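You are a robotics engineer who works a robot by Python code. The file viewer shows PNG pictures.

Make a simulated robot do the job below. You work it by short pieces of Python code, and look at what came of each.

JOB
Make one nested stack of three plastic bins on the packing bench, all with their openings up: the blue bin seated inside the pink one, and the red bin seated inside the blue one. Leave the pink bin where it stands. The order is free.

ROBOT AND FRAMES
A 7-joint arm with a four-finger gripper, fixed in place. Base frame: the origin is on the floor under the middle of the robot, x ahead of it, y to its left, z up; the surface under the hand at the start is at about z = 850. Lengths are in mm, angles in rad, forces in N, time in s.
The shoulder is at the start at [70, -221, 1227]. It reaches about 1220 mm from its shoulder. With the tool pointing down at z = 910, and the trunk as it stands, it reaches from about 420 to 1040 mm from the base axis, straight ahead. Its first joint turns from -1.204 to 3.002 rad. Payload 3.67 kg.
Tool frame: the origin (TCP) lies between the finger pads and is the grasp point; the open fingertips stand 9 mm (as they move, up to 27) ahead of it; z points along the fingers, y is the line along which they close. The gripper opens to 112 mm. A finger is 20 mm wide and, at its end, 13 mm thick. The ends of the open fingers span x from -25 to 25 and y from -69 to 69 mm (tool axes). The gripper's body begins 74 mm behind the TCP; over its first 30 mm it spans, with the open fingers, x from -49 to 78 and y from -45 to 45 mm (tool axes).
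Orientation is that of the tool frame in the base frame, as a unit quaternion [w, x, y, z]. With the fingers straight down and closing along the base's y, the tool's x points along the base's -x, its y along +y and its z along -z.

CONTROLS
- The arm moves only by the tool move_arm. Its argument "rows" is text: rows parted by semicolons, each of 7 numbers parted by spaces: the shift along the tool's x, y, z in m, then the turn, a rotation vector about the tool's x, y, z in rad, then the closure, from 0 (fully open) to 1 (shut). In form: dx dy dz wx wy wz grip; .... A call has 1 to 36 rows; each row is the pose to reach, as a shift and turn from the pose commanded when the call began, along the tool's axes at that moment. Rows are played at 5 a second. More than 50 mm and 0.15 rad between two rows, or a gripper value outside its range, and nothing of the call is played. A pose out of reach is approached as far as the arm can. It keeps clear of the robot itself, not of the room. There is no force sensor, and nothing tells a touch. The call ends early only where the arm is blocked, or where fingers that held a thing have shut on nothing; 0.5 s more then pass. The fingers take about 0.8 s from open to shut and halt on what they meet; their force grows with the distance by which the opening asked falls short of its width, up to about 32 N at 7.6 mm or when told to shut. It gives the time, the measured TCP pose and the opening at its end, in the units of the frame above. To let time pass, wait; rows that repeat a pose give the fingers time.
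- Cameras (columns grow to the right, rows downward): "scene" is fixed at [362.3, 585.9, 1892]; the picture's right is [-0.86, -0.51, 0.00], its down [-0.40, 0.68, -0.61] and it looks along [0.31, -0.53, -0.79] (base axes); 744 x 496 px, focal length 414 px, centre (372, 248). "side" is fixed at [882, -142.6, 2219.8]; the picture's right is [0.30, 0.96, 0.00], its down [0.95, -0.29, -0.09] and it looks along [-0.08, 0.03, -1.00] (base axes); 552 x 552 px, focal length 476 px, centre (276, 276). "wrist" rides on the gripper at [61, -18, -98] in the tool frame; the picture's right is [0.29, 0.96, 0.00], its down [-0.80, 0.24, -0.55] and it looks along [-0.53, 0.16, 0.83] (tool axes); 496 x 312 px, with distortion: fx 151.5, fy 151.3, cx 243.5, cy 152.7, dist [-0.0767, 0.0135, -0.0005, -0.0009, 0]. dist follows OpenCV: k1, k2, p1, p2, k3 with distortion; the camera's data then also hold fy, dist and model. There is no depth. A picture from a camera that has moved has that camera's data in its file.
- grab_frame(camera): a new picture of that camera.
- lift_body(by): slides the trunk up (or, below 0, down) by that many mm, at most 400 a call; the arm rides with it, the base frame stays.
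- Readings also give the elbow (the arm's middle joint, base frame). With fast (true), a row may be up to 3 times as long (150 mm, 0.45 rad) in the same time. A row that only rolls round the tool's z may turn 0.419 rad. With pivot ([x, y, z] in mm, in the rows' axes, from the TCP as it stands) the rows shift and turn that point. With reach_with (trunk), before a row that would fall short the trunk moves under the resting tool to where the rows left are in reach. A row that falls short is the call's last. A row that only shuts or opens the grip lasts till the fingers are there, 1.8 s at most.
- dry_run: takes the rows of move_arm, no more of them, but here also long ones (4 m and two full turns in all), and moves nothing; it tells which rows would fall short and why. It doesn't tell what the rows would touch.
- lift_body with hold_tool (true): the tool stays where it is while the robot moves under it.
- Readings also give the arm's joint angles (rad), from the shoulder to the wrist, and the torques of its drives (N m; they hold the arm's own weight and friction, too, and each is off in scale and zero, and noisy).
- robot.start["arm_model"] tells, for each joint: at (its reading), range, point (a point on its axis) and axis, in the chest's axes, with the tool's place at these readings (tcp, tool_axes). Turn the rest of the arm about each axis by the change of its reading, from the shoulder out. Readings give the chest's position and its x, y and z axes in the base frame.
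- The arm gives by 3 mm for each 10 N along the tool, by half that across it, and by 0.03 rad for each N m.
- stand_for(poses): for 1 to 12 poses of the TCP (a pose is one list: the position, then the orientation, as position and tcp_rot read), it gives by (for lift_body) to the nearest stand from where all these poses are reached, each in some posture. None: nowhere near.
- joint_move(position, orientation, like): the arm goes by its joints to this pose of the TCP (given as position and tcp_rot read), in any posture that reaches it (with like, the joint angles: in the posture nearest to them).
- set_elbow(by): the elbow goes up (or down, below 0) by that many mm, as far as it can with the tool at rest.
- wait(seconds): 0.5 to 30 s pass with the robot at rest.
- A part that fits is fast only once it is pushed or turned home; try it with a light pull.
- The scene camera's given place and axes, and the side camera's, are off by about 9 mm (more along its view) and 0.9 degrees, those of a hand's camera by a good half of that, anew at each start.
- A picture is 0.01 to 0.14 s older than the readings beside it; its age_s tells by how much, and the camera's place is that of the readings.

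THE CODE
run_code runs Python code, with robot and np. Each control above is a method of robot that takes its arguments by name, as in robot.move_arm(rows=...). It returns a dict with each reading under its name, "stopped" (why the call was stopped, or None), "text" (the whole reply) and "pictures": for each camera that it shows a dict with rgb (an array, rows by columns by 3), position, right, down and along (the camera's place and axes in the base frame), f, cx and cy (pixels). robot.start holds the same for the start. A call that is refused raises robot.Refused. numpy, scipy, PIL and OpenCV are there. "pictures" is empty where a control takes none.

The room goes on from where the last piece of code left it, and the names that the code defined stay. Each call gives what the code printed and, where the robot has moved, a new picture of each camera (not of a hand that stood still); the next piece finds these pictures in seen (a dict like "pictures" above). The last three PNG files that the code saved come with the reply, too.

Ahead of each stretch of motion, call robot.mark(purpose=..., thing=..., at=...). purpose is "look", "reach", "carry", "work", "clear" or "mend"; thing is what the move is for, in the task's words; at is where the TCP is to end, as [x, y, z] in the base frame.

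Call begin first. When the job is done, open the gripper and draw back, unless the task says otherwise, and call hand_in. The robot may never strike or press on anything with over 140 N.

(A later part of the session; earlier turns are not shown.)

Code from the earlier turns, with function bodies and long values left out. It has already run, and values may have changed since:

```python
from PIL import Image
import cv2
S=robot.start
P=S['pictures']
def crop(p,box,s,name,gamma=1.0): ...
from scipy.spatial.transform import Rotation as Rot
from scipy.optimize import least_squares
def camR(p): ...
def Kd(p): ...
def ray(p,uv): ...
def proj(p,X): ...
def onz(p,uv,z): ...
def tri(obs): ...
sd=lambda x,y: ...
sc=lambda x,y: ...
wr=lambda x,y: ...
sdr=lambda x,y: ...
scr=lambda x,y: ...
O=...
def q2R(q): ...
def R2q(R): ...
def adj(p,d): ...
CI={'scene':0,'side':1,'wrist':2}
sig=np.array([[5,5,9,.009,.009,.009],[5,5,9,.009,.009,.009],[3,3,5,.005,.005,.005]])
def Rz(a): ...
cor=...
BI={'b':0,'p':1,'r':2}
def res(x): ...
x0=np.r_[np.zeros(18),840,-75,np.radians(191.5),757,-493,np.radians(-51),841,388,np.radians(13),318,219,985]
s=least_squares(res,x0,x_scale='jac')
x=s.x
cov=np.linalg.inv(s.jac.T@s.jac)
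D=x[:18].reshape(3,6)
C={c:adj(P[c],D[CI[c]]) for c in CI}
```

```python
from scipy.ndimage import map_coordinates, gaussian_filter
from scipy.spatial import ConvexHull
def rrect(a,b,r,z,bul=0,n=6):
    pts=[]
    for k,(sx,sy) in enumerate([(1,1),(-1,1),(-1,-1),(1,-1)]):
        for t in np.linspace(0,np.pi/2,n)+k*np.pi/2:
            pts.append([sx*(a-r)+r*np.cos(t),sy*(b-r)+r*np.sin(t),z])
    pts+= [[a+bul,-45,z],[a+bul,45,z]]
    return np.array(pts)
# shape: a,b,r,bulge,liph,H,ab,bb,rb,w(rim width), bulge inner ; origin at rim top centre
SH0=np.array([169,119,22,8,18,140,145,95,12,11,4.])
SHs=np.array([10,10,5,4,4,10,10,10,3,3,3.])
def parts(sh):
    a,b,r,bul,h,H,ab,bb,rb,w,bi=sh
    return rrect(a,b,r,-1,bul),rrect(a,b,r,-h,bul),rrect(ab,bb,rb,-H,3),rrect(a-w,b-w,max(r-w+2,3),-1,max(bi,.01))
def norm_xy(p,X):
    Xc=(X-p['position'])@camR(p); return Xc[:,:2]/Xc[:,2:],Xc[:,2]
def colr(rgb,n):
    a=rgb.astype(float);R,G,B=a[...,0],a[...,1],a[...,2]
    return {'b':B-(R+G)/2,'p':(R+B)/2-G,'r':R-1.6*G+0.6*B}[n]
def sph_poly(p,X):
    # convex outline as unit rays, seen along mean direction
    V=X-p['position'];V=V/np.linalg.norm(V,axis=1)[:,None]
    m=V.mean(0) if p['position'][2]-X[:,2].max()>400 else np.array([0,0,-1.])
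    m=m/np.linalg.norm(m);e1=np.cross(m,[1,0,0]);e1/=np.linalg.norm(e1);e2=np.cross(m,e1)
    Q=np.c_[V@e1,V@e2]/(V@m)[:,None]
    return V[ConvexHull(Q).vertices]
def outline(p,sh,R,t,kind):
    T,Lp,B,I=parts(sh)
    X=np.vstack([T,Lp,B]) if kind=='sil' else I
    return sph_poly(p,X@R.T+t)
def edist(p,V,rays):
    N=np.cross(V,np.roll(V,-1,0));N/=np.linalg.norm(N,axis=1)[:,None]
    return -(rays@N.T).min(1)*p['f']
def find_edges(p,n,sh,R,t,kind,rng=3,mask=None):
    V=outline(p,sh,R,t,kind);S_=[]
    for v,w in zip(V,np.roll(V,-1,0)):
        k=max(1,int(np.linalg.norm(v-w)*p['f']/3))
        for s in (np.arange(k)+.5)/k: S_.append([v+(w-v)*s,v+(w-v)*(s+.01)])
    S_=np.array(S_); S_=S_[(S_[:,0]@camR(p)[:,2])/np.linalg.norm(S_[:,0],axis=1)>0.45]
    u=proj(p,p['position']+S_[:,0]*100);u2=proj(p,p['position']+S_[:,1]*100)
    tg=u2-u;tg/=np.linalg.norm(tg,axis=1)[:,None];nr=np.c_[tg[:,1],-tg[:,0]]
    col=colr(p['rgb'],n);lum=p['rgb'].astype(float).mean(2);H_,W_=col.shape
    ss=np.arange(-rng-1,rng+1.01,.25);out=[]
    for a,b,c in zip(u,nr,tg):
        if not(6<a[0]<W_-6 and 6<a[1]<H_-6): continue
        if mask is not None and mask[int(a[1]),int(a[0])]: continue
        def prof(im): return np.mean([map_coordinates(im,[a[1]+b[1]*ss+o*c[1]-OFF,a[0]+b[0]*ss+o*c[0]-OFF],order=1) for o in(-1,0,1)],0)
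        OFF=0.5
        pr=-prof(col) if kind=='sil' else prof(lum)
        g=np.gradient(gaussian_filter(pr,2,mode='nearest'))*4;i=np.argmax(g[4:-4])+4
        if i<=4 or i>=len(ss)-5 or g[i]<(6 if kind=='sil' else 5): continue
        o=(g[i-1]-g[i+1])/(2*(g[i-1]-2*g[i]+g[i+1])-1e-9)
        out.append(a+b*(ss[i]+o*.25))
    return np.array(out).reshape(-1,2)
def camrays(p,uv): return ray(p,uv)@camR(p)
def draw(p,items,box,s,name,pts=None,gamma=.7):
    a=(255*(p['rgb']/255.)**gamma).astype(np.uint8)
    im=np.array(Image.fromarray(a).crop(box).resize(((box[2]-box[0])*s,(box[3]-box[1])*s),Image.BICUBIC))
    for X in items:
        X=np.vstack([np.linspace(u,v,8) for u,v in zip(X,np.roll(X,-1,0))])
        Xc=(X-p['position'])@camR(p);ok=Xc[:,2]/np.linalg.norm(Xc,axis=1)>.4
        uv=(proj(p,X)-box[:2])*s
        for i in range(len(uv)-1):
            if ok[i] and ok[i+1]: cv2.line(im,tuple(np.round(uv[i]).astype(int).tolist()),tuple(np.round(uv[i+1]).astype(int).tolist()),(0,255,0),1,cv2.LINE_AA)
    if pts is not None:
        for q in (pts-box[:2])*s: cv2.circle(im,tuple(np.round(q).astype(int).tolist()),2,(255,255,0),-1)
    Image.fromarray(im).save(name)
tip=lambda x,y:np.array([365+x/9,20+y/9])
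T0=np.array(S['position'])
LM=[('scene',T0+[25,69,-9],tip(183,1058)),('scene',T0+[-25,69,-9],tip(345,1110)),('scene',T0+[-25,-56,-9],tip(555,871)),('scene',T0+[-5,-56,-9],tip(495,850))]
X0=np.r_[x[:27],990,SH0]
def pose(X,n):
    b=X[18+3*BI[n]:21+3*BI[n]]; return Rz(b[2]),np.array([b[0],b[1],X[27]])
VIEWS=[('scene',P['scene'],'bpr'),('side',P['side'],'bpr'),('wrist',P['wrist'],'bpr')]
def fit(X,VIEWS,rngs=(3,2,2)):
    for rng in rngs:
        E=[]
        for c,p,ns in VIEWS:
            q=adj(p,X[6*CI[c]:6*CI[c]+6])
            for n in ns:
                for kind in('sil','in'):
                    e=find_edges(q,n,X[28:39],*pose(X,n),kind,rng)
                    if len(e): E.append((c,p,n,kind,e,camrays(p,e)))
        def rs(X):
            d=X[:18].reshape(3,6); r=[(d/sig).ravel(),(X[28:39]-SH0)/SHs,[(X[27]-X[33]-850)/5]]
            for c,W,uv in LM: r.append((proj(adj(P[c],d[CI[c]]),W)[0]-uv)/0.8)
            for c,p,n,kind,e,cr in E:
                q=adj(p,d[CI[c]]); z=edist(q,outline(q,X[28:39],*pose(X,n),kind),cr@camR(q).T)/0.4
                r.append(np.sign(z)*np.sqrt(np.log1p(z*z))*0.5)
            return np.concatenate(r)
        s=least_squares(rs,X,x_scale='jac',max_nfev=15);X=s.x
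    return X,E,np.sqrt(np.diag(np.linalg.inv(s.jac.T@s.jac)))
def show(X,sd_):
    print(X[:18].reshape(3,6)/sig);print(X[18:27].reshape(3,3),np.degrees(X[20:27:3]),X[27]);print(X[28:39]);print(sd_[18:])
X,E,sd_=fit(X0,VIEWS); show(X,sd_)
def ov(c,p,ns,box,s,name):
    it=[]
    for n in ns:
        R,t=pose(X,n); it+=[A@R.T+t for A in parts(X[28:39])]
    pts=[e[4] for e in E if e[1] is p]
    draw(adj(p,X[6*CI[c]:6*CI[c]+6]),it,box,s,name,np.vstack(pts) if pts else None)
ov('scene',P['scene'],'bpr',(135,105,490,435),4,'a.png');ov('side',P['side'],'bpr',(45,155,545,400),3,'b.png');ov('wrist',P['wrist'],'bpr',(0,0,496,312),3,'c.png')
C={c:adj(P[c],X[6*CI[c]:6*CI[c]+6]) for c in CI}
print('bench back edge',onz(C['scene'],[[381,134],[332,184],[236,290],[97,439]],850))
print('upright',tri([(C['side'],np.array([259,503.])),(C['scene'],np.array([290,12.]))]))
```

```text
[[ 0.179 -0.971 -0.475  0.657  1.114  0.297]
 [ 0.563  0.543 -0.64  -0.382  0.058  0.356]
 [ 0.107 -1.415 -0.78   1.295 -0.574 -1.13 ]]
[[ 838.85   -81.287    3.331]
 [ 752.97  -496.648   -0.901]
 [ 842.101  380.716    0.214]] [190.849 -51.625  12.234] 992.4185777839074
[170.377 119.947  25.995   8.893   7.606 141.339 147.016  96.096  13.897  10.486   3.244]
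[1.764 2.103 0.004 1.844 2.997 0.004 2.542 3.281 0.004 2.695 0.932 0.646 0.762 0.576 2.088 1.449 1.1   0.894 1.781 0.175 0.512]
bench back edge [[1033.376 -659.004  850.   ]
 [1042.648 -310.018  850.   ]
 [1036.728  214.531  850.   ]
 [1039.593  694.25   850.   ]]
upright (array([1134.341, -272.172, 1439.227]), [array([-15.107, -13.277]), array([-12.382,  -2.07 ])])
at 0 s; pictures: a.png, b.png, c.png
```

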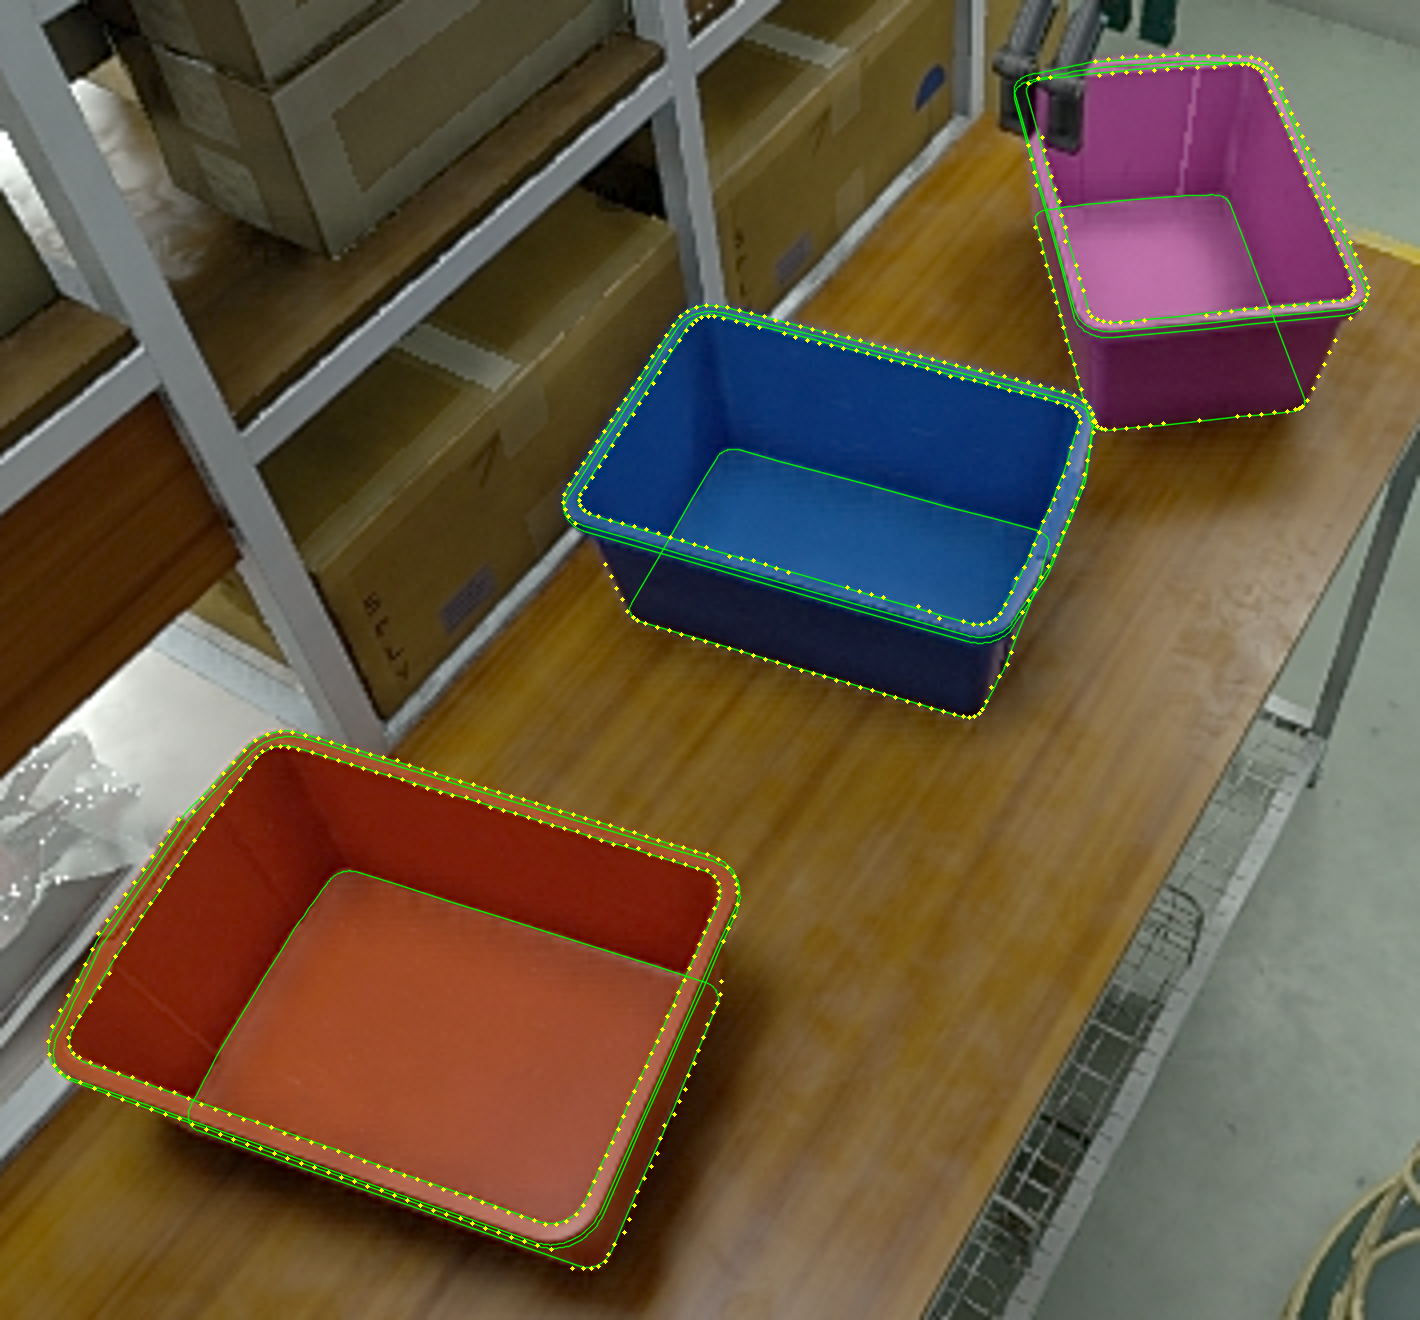

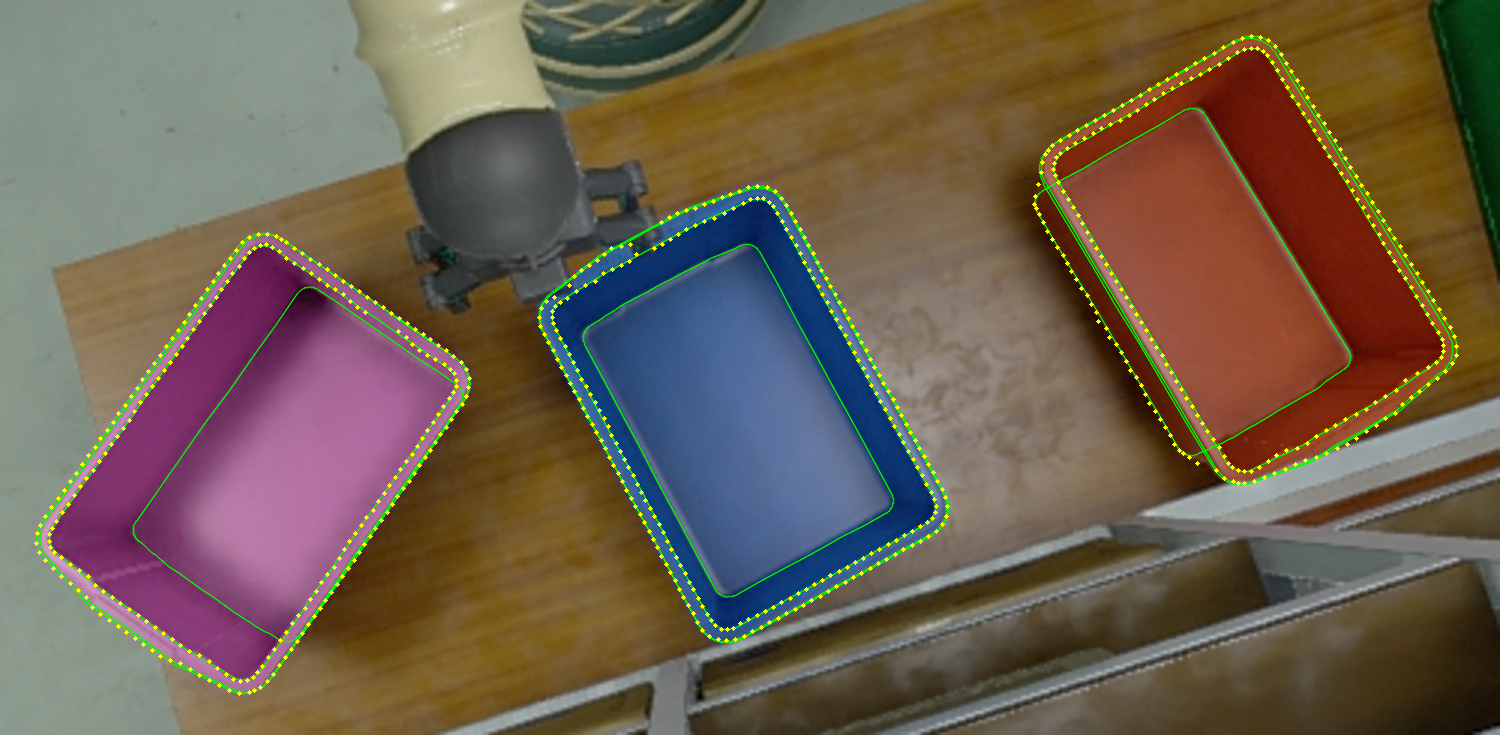

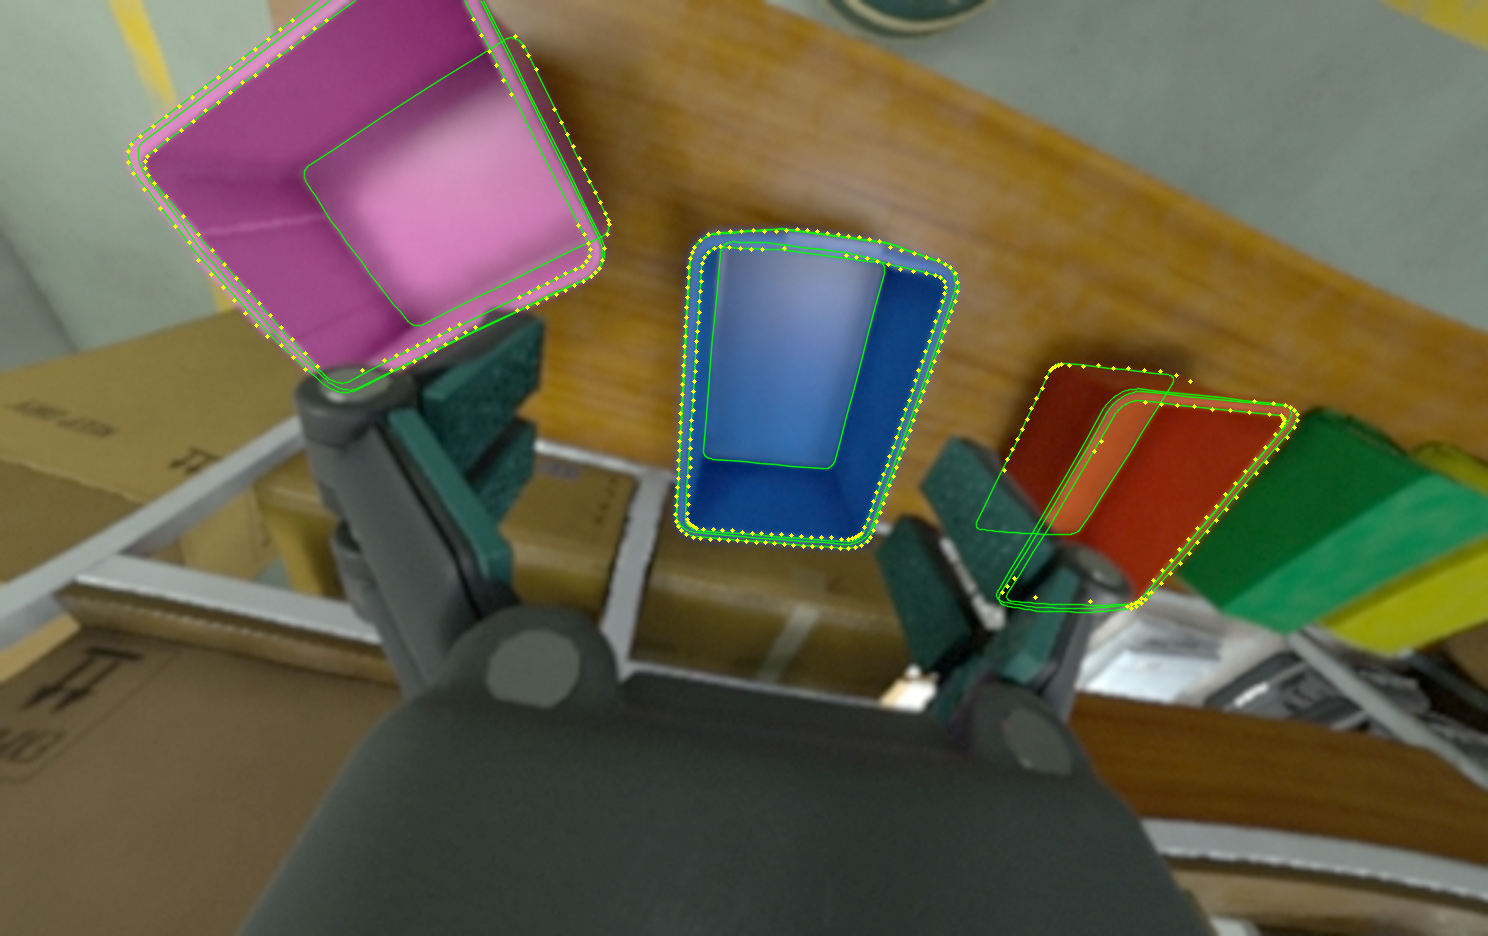

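```python
from scipy.interpolate import CubicSpline, BSpline
CMD=[np.array(S['position'],float),q2R(S['tcp_rot'])]
def Rx(a): return Rot.from_rotvec([a,0,0]).as_matrix()
def Ry(a): return Rot.from_rotvec([0,a,0]).as_matrix()
R0=np.diag([-1.,1,-1])
def TR(psi,lean,pitch=0): return Rz(np.radians(psi))@Ry(np.radians(pitch))@Rx(np.radians(lean))@R0
def mkrows(L):
    p0,Rc=CMD;out=[]
    for p,R,g in L:
        out.append(' '.join('%.5f'%v for v in np.r_[Rc.T@(np.array(p)-p0)/1000,Rot.from_matrix(Rc.T@R).as_rotvec(),g]))
    return '; '.join(out)
def go(L):
    r=robot.move_arm(rows=mkrows(L)); CMD[0]=np.array(L[-1][0],float);CMD[1]=L[-1][1]
    print(r['text']);print('err',np.array(r['position'])-CMD[0],Rot.from_matrix(q2R(r['tcp_rot'])@CMD[1].T).as_rotvec(),r['stopped']);return r
def path(ctrl,step=38,astep=6.5,nmin=3):
    # ctrl rows: x y z psi lean pitch grip ; clamped B-spline with eased timing
    c=np.array(ctrl,float);k=min(2,len(c)-1);kn=np.r_[[0]*k,np.linspace(0,1,len(c)-k+1),[1]*k]
    Q=BSpline(kn,c,k)(np.linspace(0,1,800));dq=np.diff(Q,axis=0)
    s=np.r_[0,np.cumsum(np.maximum(np.linalg.norm(dq[:,:3],axis=1)/step,np.linalg.norm(dq[:,3:6],axis=1)/astep)+1e-9)]
    n=nmin
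    while True:
        v=np.minimum(1,np.minimum((np.arange(n)+1)/3,(n-np.arange(n))/3.5))
        if v.sum()>=s[-1]:break
        n+=1
    t=np.cumsum(v)/v.sum()*s[-1]
    W=np.array([np.interp(t,s,Q[:,i]) for i in range(7)]).T
    return [(w[:3],TR(*w[3:6]),float(np.clip(w[6],0,1))) for w in W]
Rb,tb=pose(X,'b');Rp,tp=pose(X,'p');Rr,tr=pose(X,'r')
gb=Rb@[0,-114.5,0]+tb;gp=Rp@[0,-114.5,0]+tp;gr=Rr@[0,-114.5,0]+tr
print(gb,gp,gr,TR(10.85,-5.5)[:,2],TR(12.2,5.5)[:,2])
u=np.array([0,0,1.])
L=[(gb+60*u,TR(10.85,-5.5),.5),(gb,TR(10.85,-5.5),.5),(gb+180*u-[40,0,0],TR(10.85,-5.5),1),(np.array([680,-260,1175]),TR(70,-5.5),1),(gp+180*u,TR(128.4,-5.5),1),(gp+20*u,TR(128.4,-5.5),1),(gp+100*u,TR(128.4,-5.5),1),
(gr+80*u,TR(12.2,5.5),.5),(gr,TR(12.2,5.5),.5),(gr+200*u-[50,0,0],TR(12.2,5.5),.5),(gp+200*u,TR(-51.6,5.5),1),(gp+40*u,TR(-51.6,5.5),1)]
d=robot.dry_run(rows=mkrows(L));print(d)
```

```text
[817.298  31.166 992.419] [ 663.206 -567.73   992.419] [866.365 268.817 992.419] [ 0.018 -0.094 -0.995] [-0.02   0.094 -0.995]
{'stopped': None, 'text': 'every row is in reach', 'every row is in reach': '', 'pictures': {}}
at 0 s; pictures: scene, wrist, side
```

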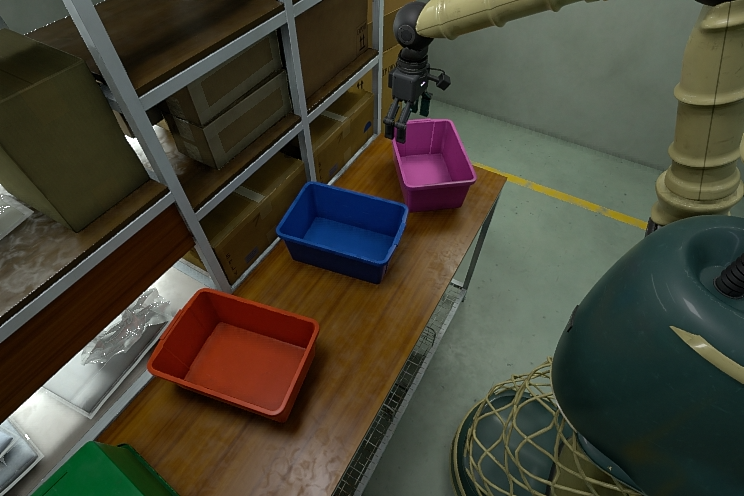

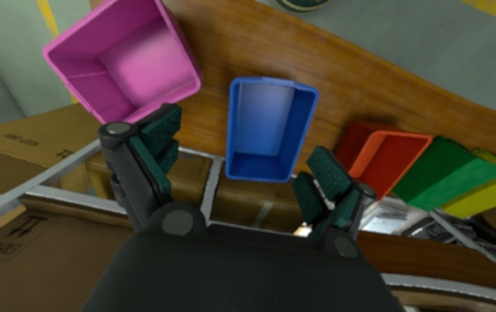

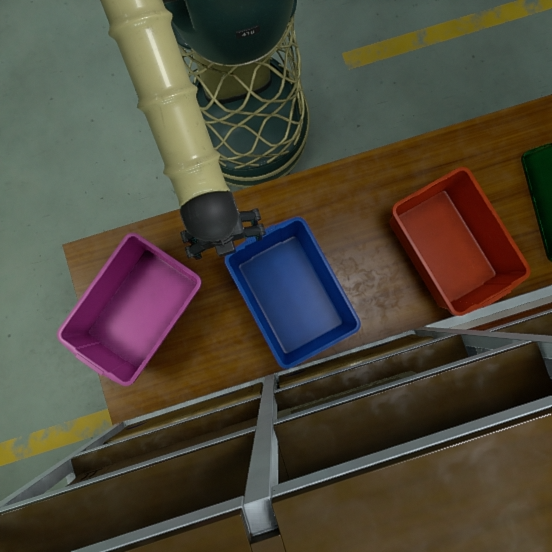

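```python
Rg=TR(10.85,-5.5);pre=gb-55*Rg[:,2]
robot.mark(purpose='reach',thing='blue bin',at=[float(v) for v in gb])
L=path([[*CMD[0],0,0,0,0],[*(gb-170*Rg[:,2]),10.85,-5.5,0,.55],[*pre,10.85,-5.5,0,.6]])
print(len(L));r1=go(L)
```

```text
13
clock: 3.2
position: [816.2, 35.7, 1046.2]
tcp_rot: [0.006, -0.093, 0.995, -0.047]
opening: 44.3
joint angles: [2.344, -0.241, 0.274, 1.463, -0.166, -0.876, 0.281]
joint torques: [43.32, 11.34, -2.31, -10.73, -0.46, 0.23, 0.0]
elbow: [454.2, -90.7, 1554.7]
joints allow a turn about the tool's z of: [0.175, -3.84]
trunk travel left (down, up): [-675.0, 165.0]
chest position: [-0.0, 0.3, 1228.0]
chest axes: [[1.0, 0.0, 0.0], [0.0, 1.0, 0.0001], [0.0, -0.0001, 1.0]]
err [-0.106 -0.644 -0.965] [ 0.002 -0.003 -0.003] None
at 3 s; pictures: scene, wrist, side
```

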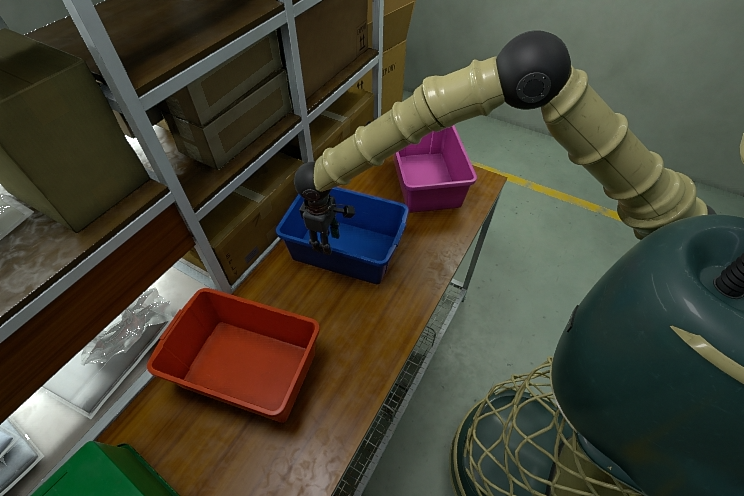

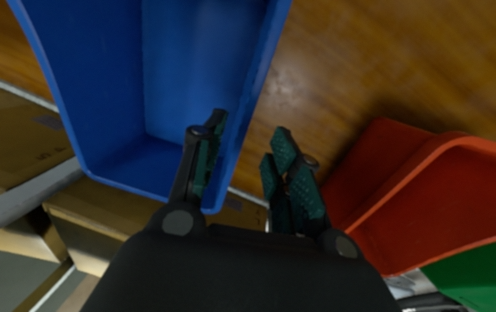

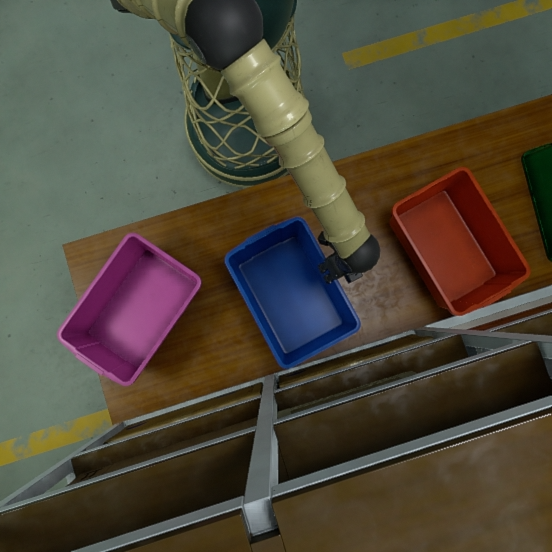

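```python
P1=dict(seen)
VIEWS.append(('wrist',P1['wrist'],'br'));VIEWS.append(('side',P1['side'],'p'))
X,E,sd_=fit(X,VIEWS,(5,3,2,2)); show(X,sd_)
ov('wrist',P1['wrist'],'br',(0,0,496,312),3,'a.png')
crop(P1['wrist'],(150,80,370,260),6,'b.png',.55)
crop(P1['scene'],(285,155,365,265),10,'c.png',.5)
q=adj(P1['wrist'],X[12:18]);Rt=q2R(r1['tcp_rot']);tt=np.array(r1['position'])
for sy in(-1,1):
    for xx in (25,5,-5,-25): print(sy,xx,(proj(q,Rt@[xx,sy*22.15,26]+tt)[0]-[150,80])*6)
q=adj(P['wrist'],X[12:18])
for sy in(-1,1):
    for xx in (25,5,-5,-25): print(sy,xx,(proj(q,q2R(S['tcp_rot'])@[xx,sy*56,9]+T0)[0])*3)
```

```text
[[ 0.103 -0.855 -0.529  0.724  1.118  0.371]
 [ 0.274  0.659 -0.768 -0.439  0.119  0.42 ]
 [ 0.031 -1.457 -0.723  1.169 -1.009 -1.08 ]]
[[ 839.885  -82.327    3.331]
 [ 753.515 -498.303   -0.902]
 [ 843.328  380.678    0.213]] [190.86  -51.696  12.189] 991.3733422611878
[170.674 120.035  25.826   8.968   7.69  141.587 147.197  96.452  13.993  10.486   3.277]
[1.351 1.764 0.002 1.58  1.795 0.002 1.66  1.944 0.003 1.68  0.326 0.207 0.659 0.518 1.721 1.155 0.674 0.668 1.675 0.134 0.464]
-1 25 [460.419 183.343]
-1 5 [429.321 308.568]
-1 -5 [415.575 364.521]
-1 -25 [391.152 464.876]
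1 25 [755.438 270.389]
1 5 [705.031 383.429]
1 -5 [682.276 434.182]
1 -25 [641.083 525.624]
-1 25 [535.044 314.57 ]
-1 5 [529.923 388.02 ]
-1 -5 [527.918 420.252]
-1 -25 [524.744 477.13 ]
1 25 [949.678 432.407]
1 5 [914.305 487.789]
1 -5 [898.336 512.458]
1 -25 [869.442 556.581]
at 3 s; pictures: a.png, b.png, c.png
```

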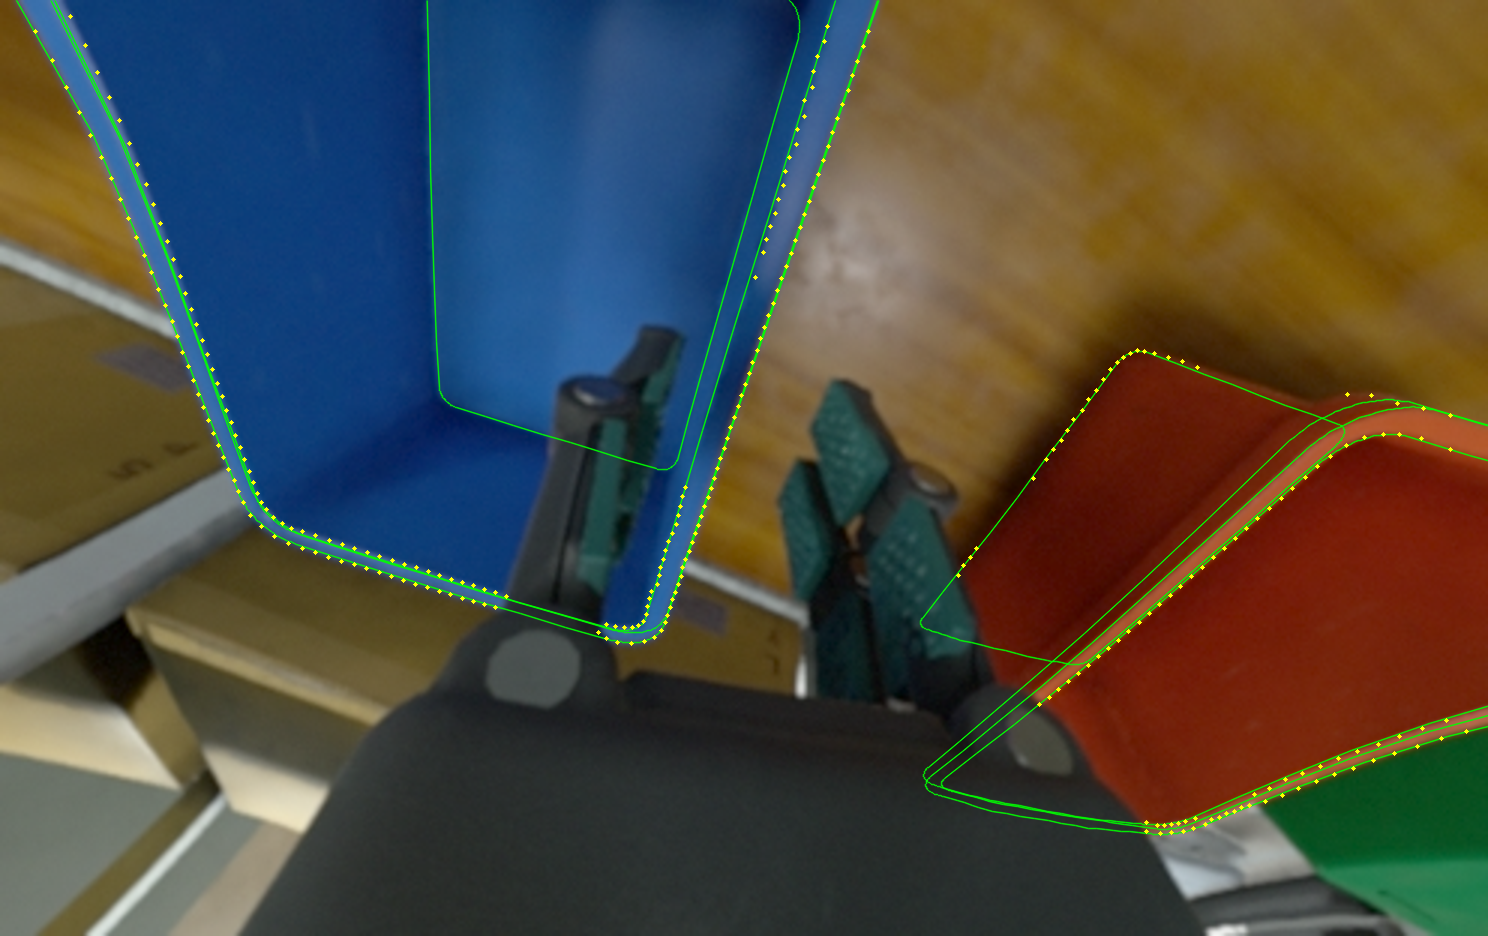

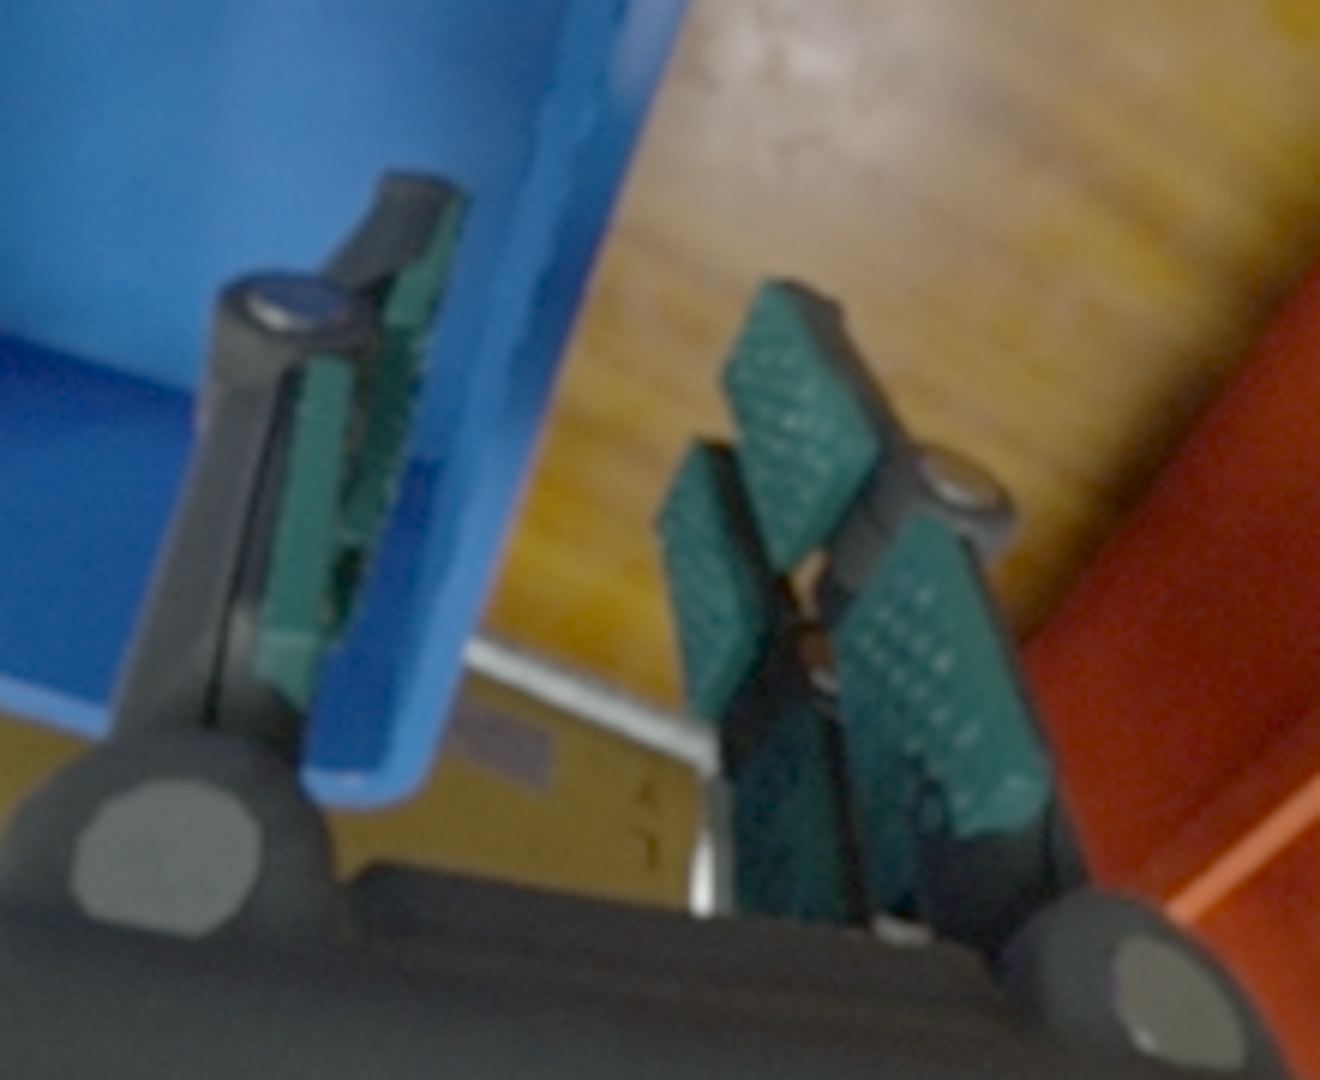

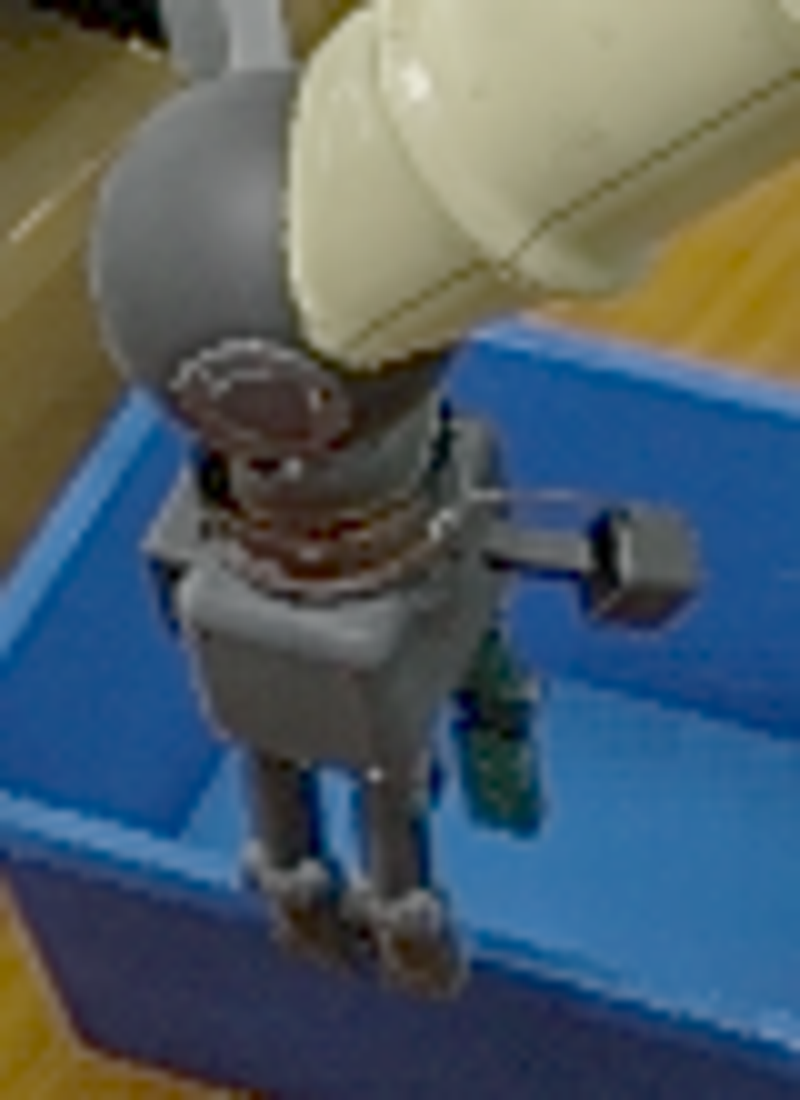

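```python
Rr,tr=pose(X,'r');q=adj(P1['wrist'],X[12:18])
zs=np.arange(6,-40,-2.)
im=P1['wrist']['rgb'][...,0].astype(float)
pr=[]
for z in zs:
    uv=proj(q,np.array([[xx,-120,z] for xx in np.arange(-130,0,3.)])@Rr.T+tr)
    pr.append(map_coordinates(im,[uv[:,1]-.5,uv[:,0]-.5],order=1).mean())
Rp,tp=pose(X,'p');q=adj(P['scene'],X[:6]);im=P['scene']['rgb'].astype(float).mean(2);pr2=[]
for z in zs:
    uv=proj(q,np.array([[-170.5,yy,z] for yy in np.arange(-80,80,3.)])@Rp.T+tp)
    pr2.append(map_coordinates(im,[uv[:,1]-.5,uv[:,0]-.5],order=1).mean())
print(np.c_[zs,pr,pr2])
crop(P1['wrist'],(310,100,496,290),6,'b.png',.55)
```

```text
[[  6.    119.606 126.134]
 [  4.    144.598 134.992]
 [  2.    142.966 122.316]
 [  0.    114.089  89.448]
 [ -2.     75.4    57.651]
 [ -4.     65.907  42.304]
 [ -6.     63.748  38.881]
 [ -8.     62.016  38.317]
 [-10.     60.4    37.823]
 [-12.     58.434  35.489]
 [-14.     54.063  31.004]
 [-16.     47.644  26.925]
 [-18.     45.886  25.449]
 [-20.     47.398  25.638]
 [-22.     49.567  26.11 ]
 [-24.     51.218  26.39 ]
 [-26.     52.377  26.593]
 [-28.     53.061  26.896]
 [-30.     53.639  27.185]
 [-32.     54.004  27.24 ]
 [-34.     54.385  27.161]
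 [-36.     54.432  27.222]
 [-38.     54.398  27.448]]
at 3 s; pictures: b.png
```

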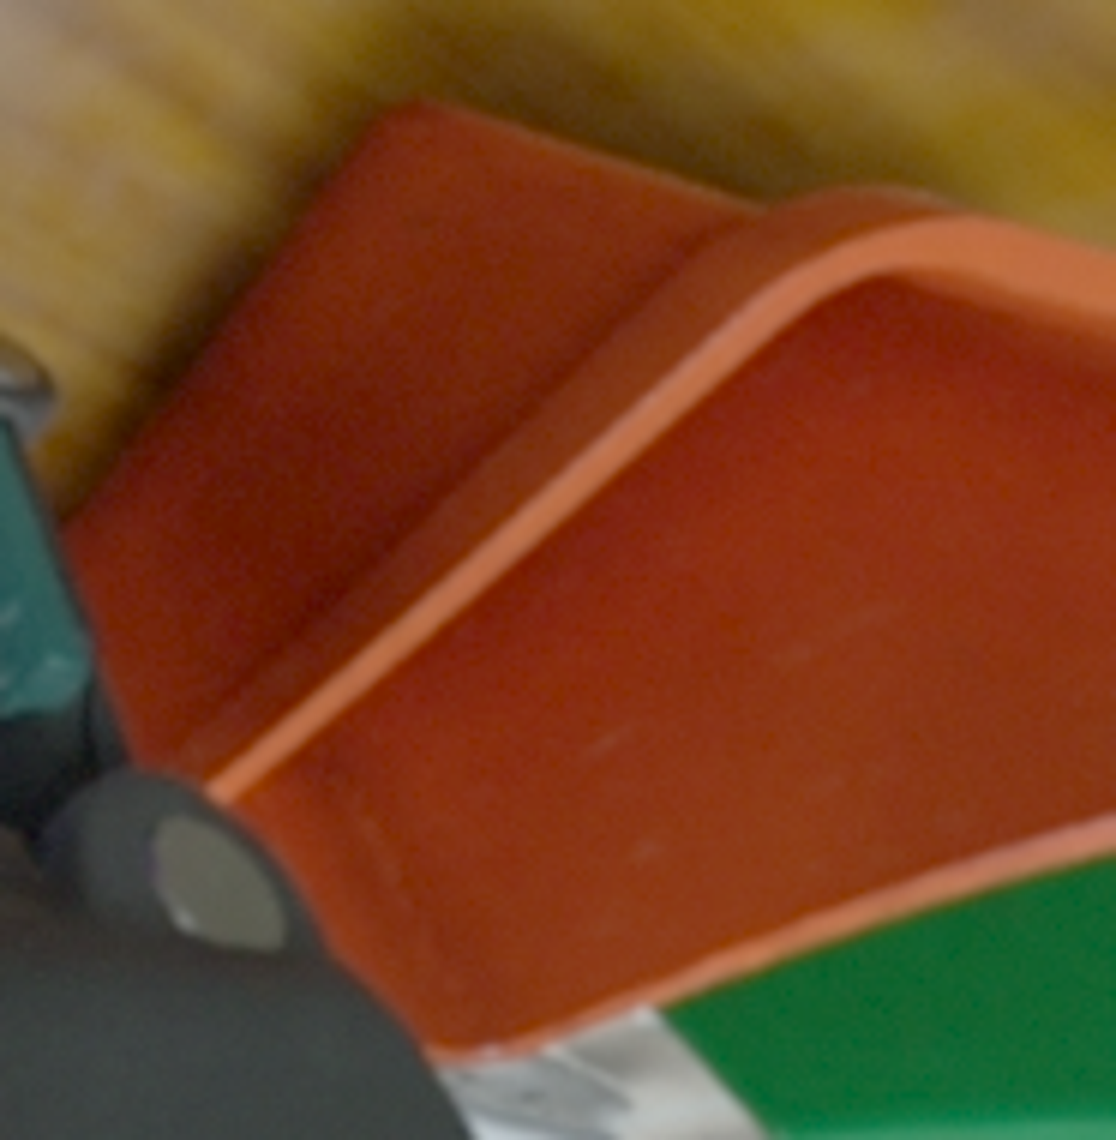

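```python
Rb,tb=pose(X,'b');gb=Rb@[1,-115.3,0]+tb
G1=gb-5*Rg[:,2]+[0,.5,.5]
L=path([[*CMD[0],10.85,-5.5,0,.6],[*G1,10.85,-5.5,0,.6]],step=24)
L+=[(G1,Rg,1.0)]
r2=go(L)
```

```text
clock: 5.5
position: [818.5, 32.9, 997.0]
tcp_rot: [0.005, -0.093, 0.995, -0.048]
opening: 12.2
joint angles: [2.278, -0.236, 0.271, 1.463, -0.209, -0.819, 0.312]
joint torques: [43.71, 9.56, -2.09, -10.95, -0.39, 0.15, 0.11]
elbow: [474.9, -90.1, 1525.4]
joints allow a turn about the tool's z of: [0.349, -3.84]
trunk travel left (down, up): [-675.0, 165.0]
chest position: [0.3, 0.2, 1227.4]
chest axes: [[1.0, 0.0, -0.0003], [0.0, 1.0, 0.0002], [0.0003, -0.0002, 1.0]]
err [1.411 1.21  0.15 ] [-0.    -0.001 -0.003] None
at 6 s; pictures: scene, wrist, side
```

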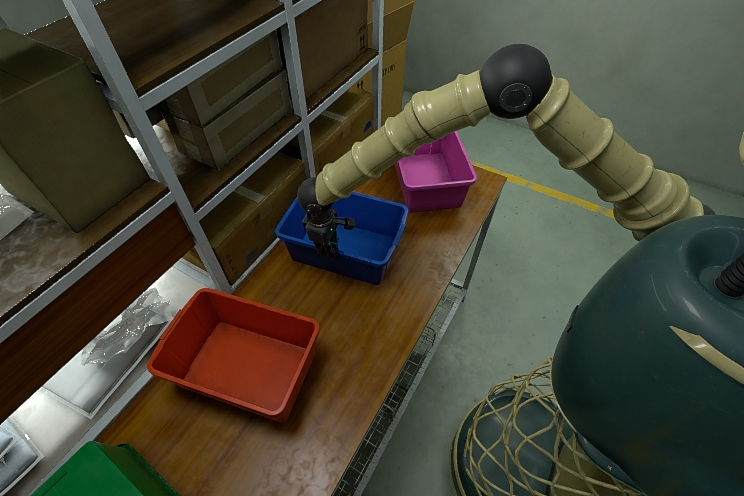

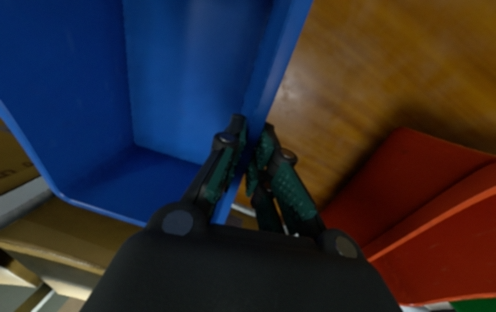

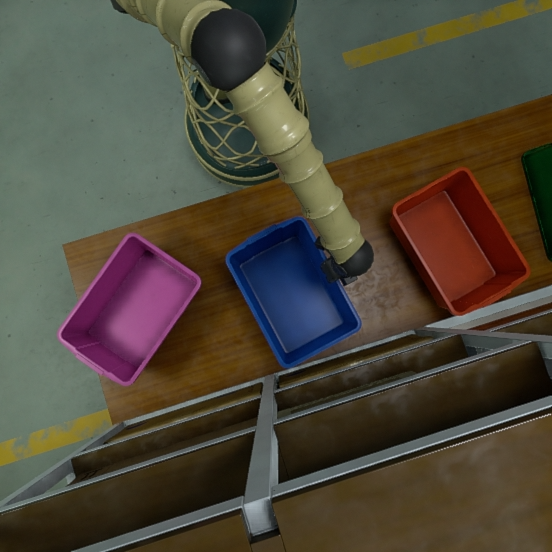

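```python
P2=dict(seen)
def fit6(PP,n,R,t,cams=('scene','side','wrist'),rngs=(8,5,3,2),kinds=('sil','in'),sh=None):
    sh=X[28:39] if sh is None else sh
    Q={c:adj(PP[c],X[6*CI[c]:6*CI[c]+6]) for c in cams}
    for rng in rngs:
        EE=[]
        for c in cams:
            for kind in kinds:
                e=find_edges(Q[c],n,sh,R,t,kind,rng)
                if len(e):EE.append((c,kind,e,ray(Q[c],e)))
        def rs(v):
            R2=Rot.from_rotvec(v[3:]/200).as_matrix()@R;r=[v/30]
            for c,kind,e,ry in EE:
                z=edist(Q[c],outline(Q[c],sh,R2,t+v[:3],kind),ry)/(.2*rng);r.append(np.sign(z)*np.sqrt(np.log1p(z*z)))
            return np.concatenate(r)
        v=least_squares(rs,np.zeros(6),max_nfev=30).x
        R=Rot.from_rotvec(v[3:]/200).as_matrix()@R;t=t+v[:3]
    print(n,cams,'t',t,'yaw,pitch,roll',Rot.from_matrix(R).as_euler('ZYX',degrees=True))
    return R,t,EE
def ov6(PP,c,poses,EE,box,s,name):
    it=[A@R.T+t for R,t in poses for A in parts(X[28:39])]
    pts=[e[2] for e in EE if e[0]==c]
    draw(adj(PP[c],X[6*CI[c]:6*CI[c]+6]),it,box,s,name,np.vstack(pts) if pts else None)
Rh,th,EE=fit6(P2,'b',Rb,tb)
gp=Rp@[1,-115.3,0]+tp
robot.mark(purpose='carry',thing='blue bin',at=[float(v) for v in gp+[0,0,28]])
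L=path([[*G1,10.85,-5.5,0,1],[*(G1+[-4,0,45]),10.85,-5.5,0,1],[*(G1+[-40,-8,95]),10.85,-5.5,0,1]],step=22)
r3=go(L)
```

```text
b ('scene', 'side', 'wrist') t [839.106 -79.514 992.312] yaw,pitch,roll [-169.158    0.202   -0.138]
clock: 7.6
position: [777.2, 24.3, 1092.3]
tcp_rot: [0.005, -0.093, 0.995, -0.047]
opening: 12.2
joint angles: [2.459, -0.199, 0.314, 1.58, -0.183, -0.881, 0.3]
joint torques: [41.39, 11.69, -1.34, -12.24, -0.69, 0.08, 0.06]
elbow: [414.9, -106.6, 1597.7]
joints allow a turn about the tool's z of: [0.175, -3.84]
trunk travel left (down, up): [-675.0, 165.0]
chest position: [0.5, 0.1, 1227.4]
chest axes: [[1.0, 0.0, -0.0005], [0.0, 1.0, 0.0002], [0.0005, -0.0002, 1.0]]
err [0.111 0.61  0.45 ] [ 0.002 -0.001 -0.003] None
at 8 s; pictures: scene, wrist, side
```

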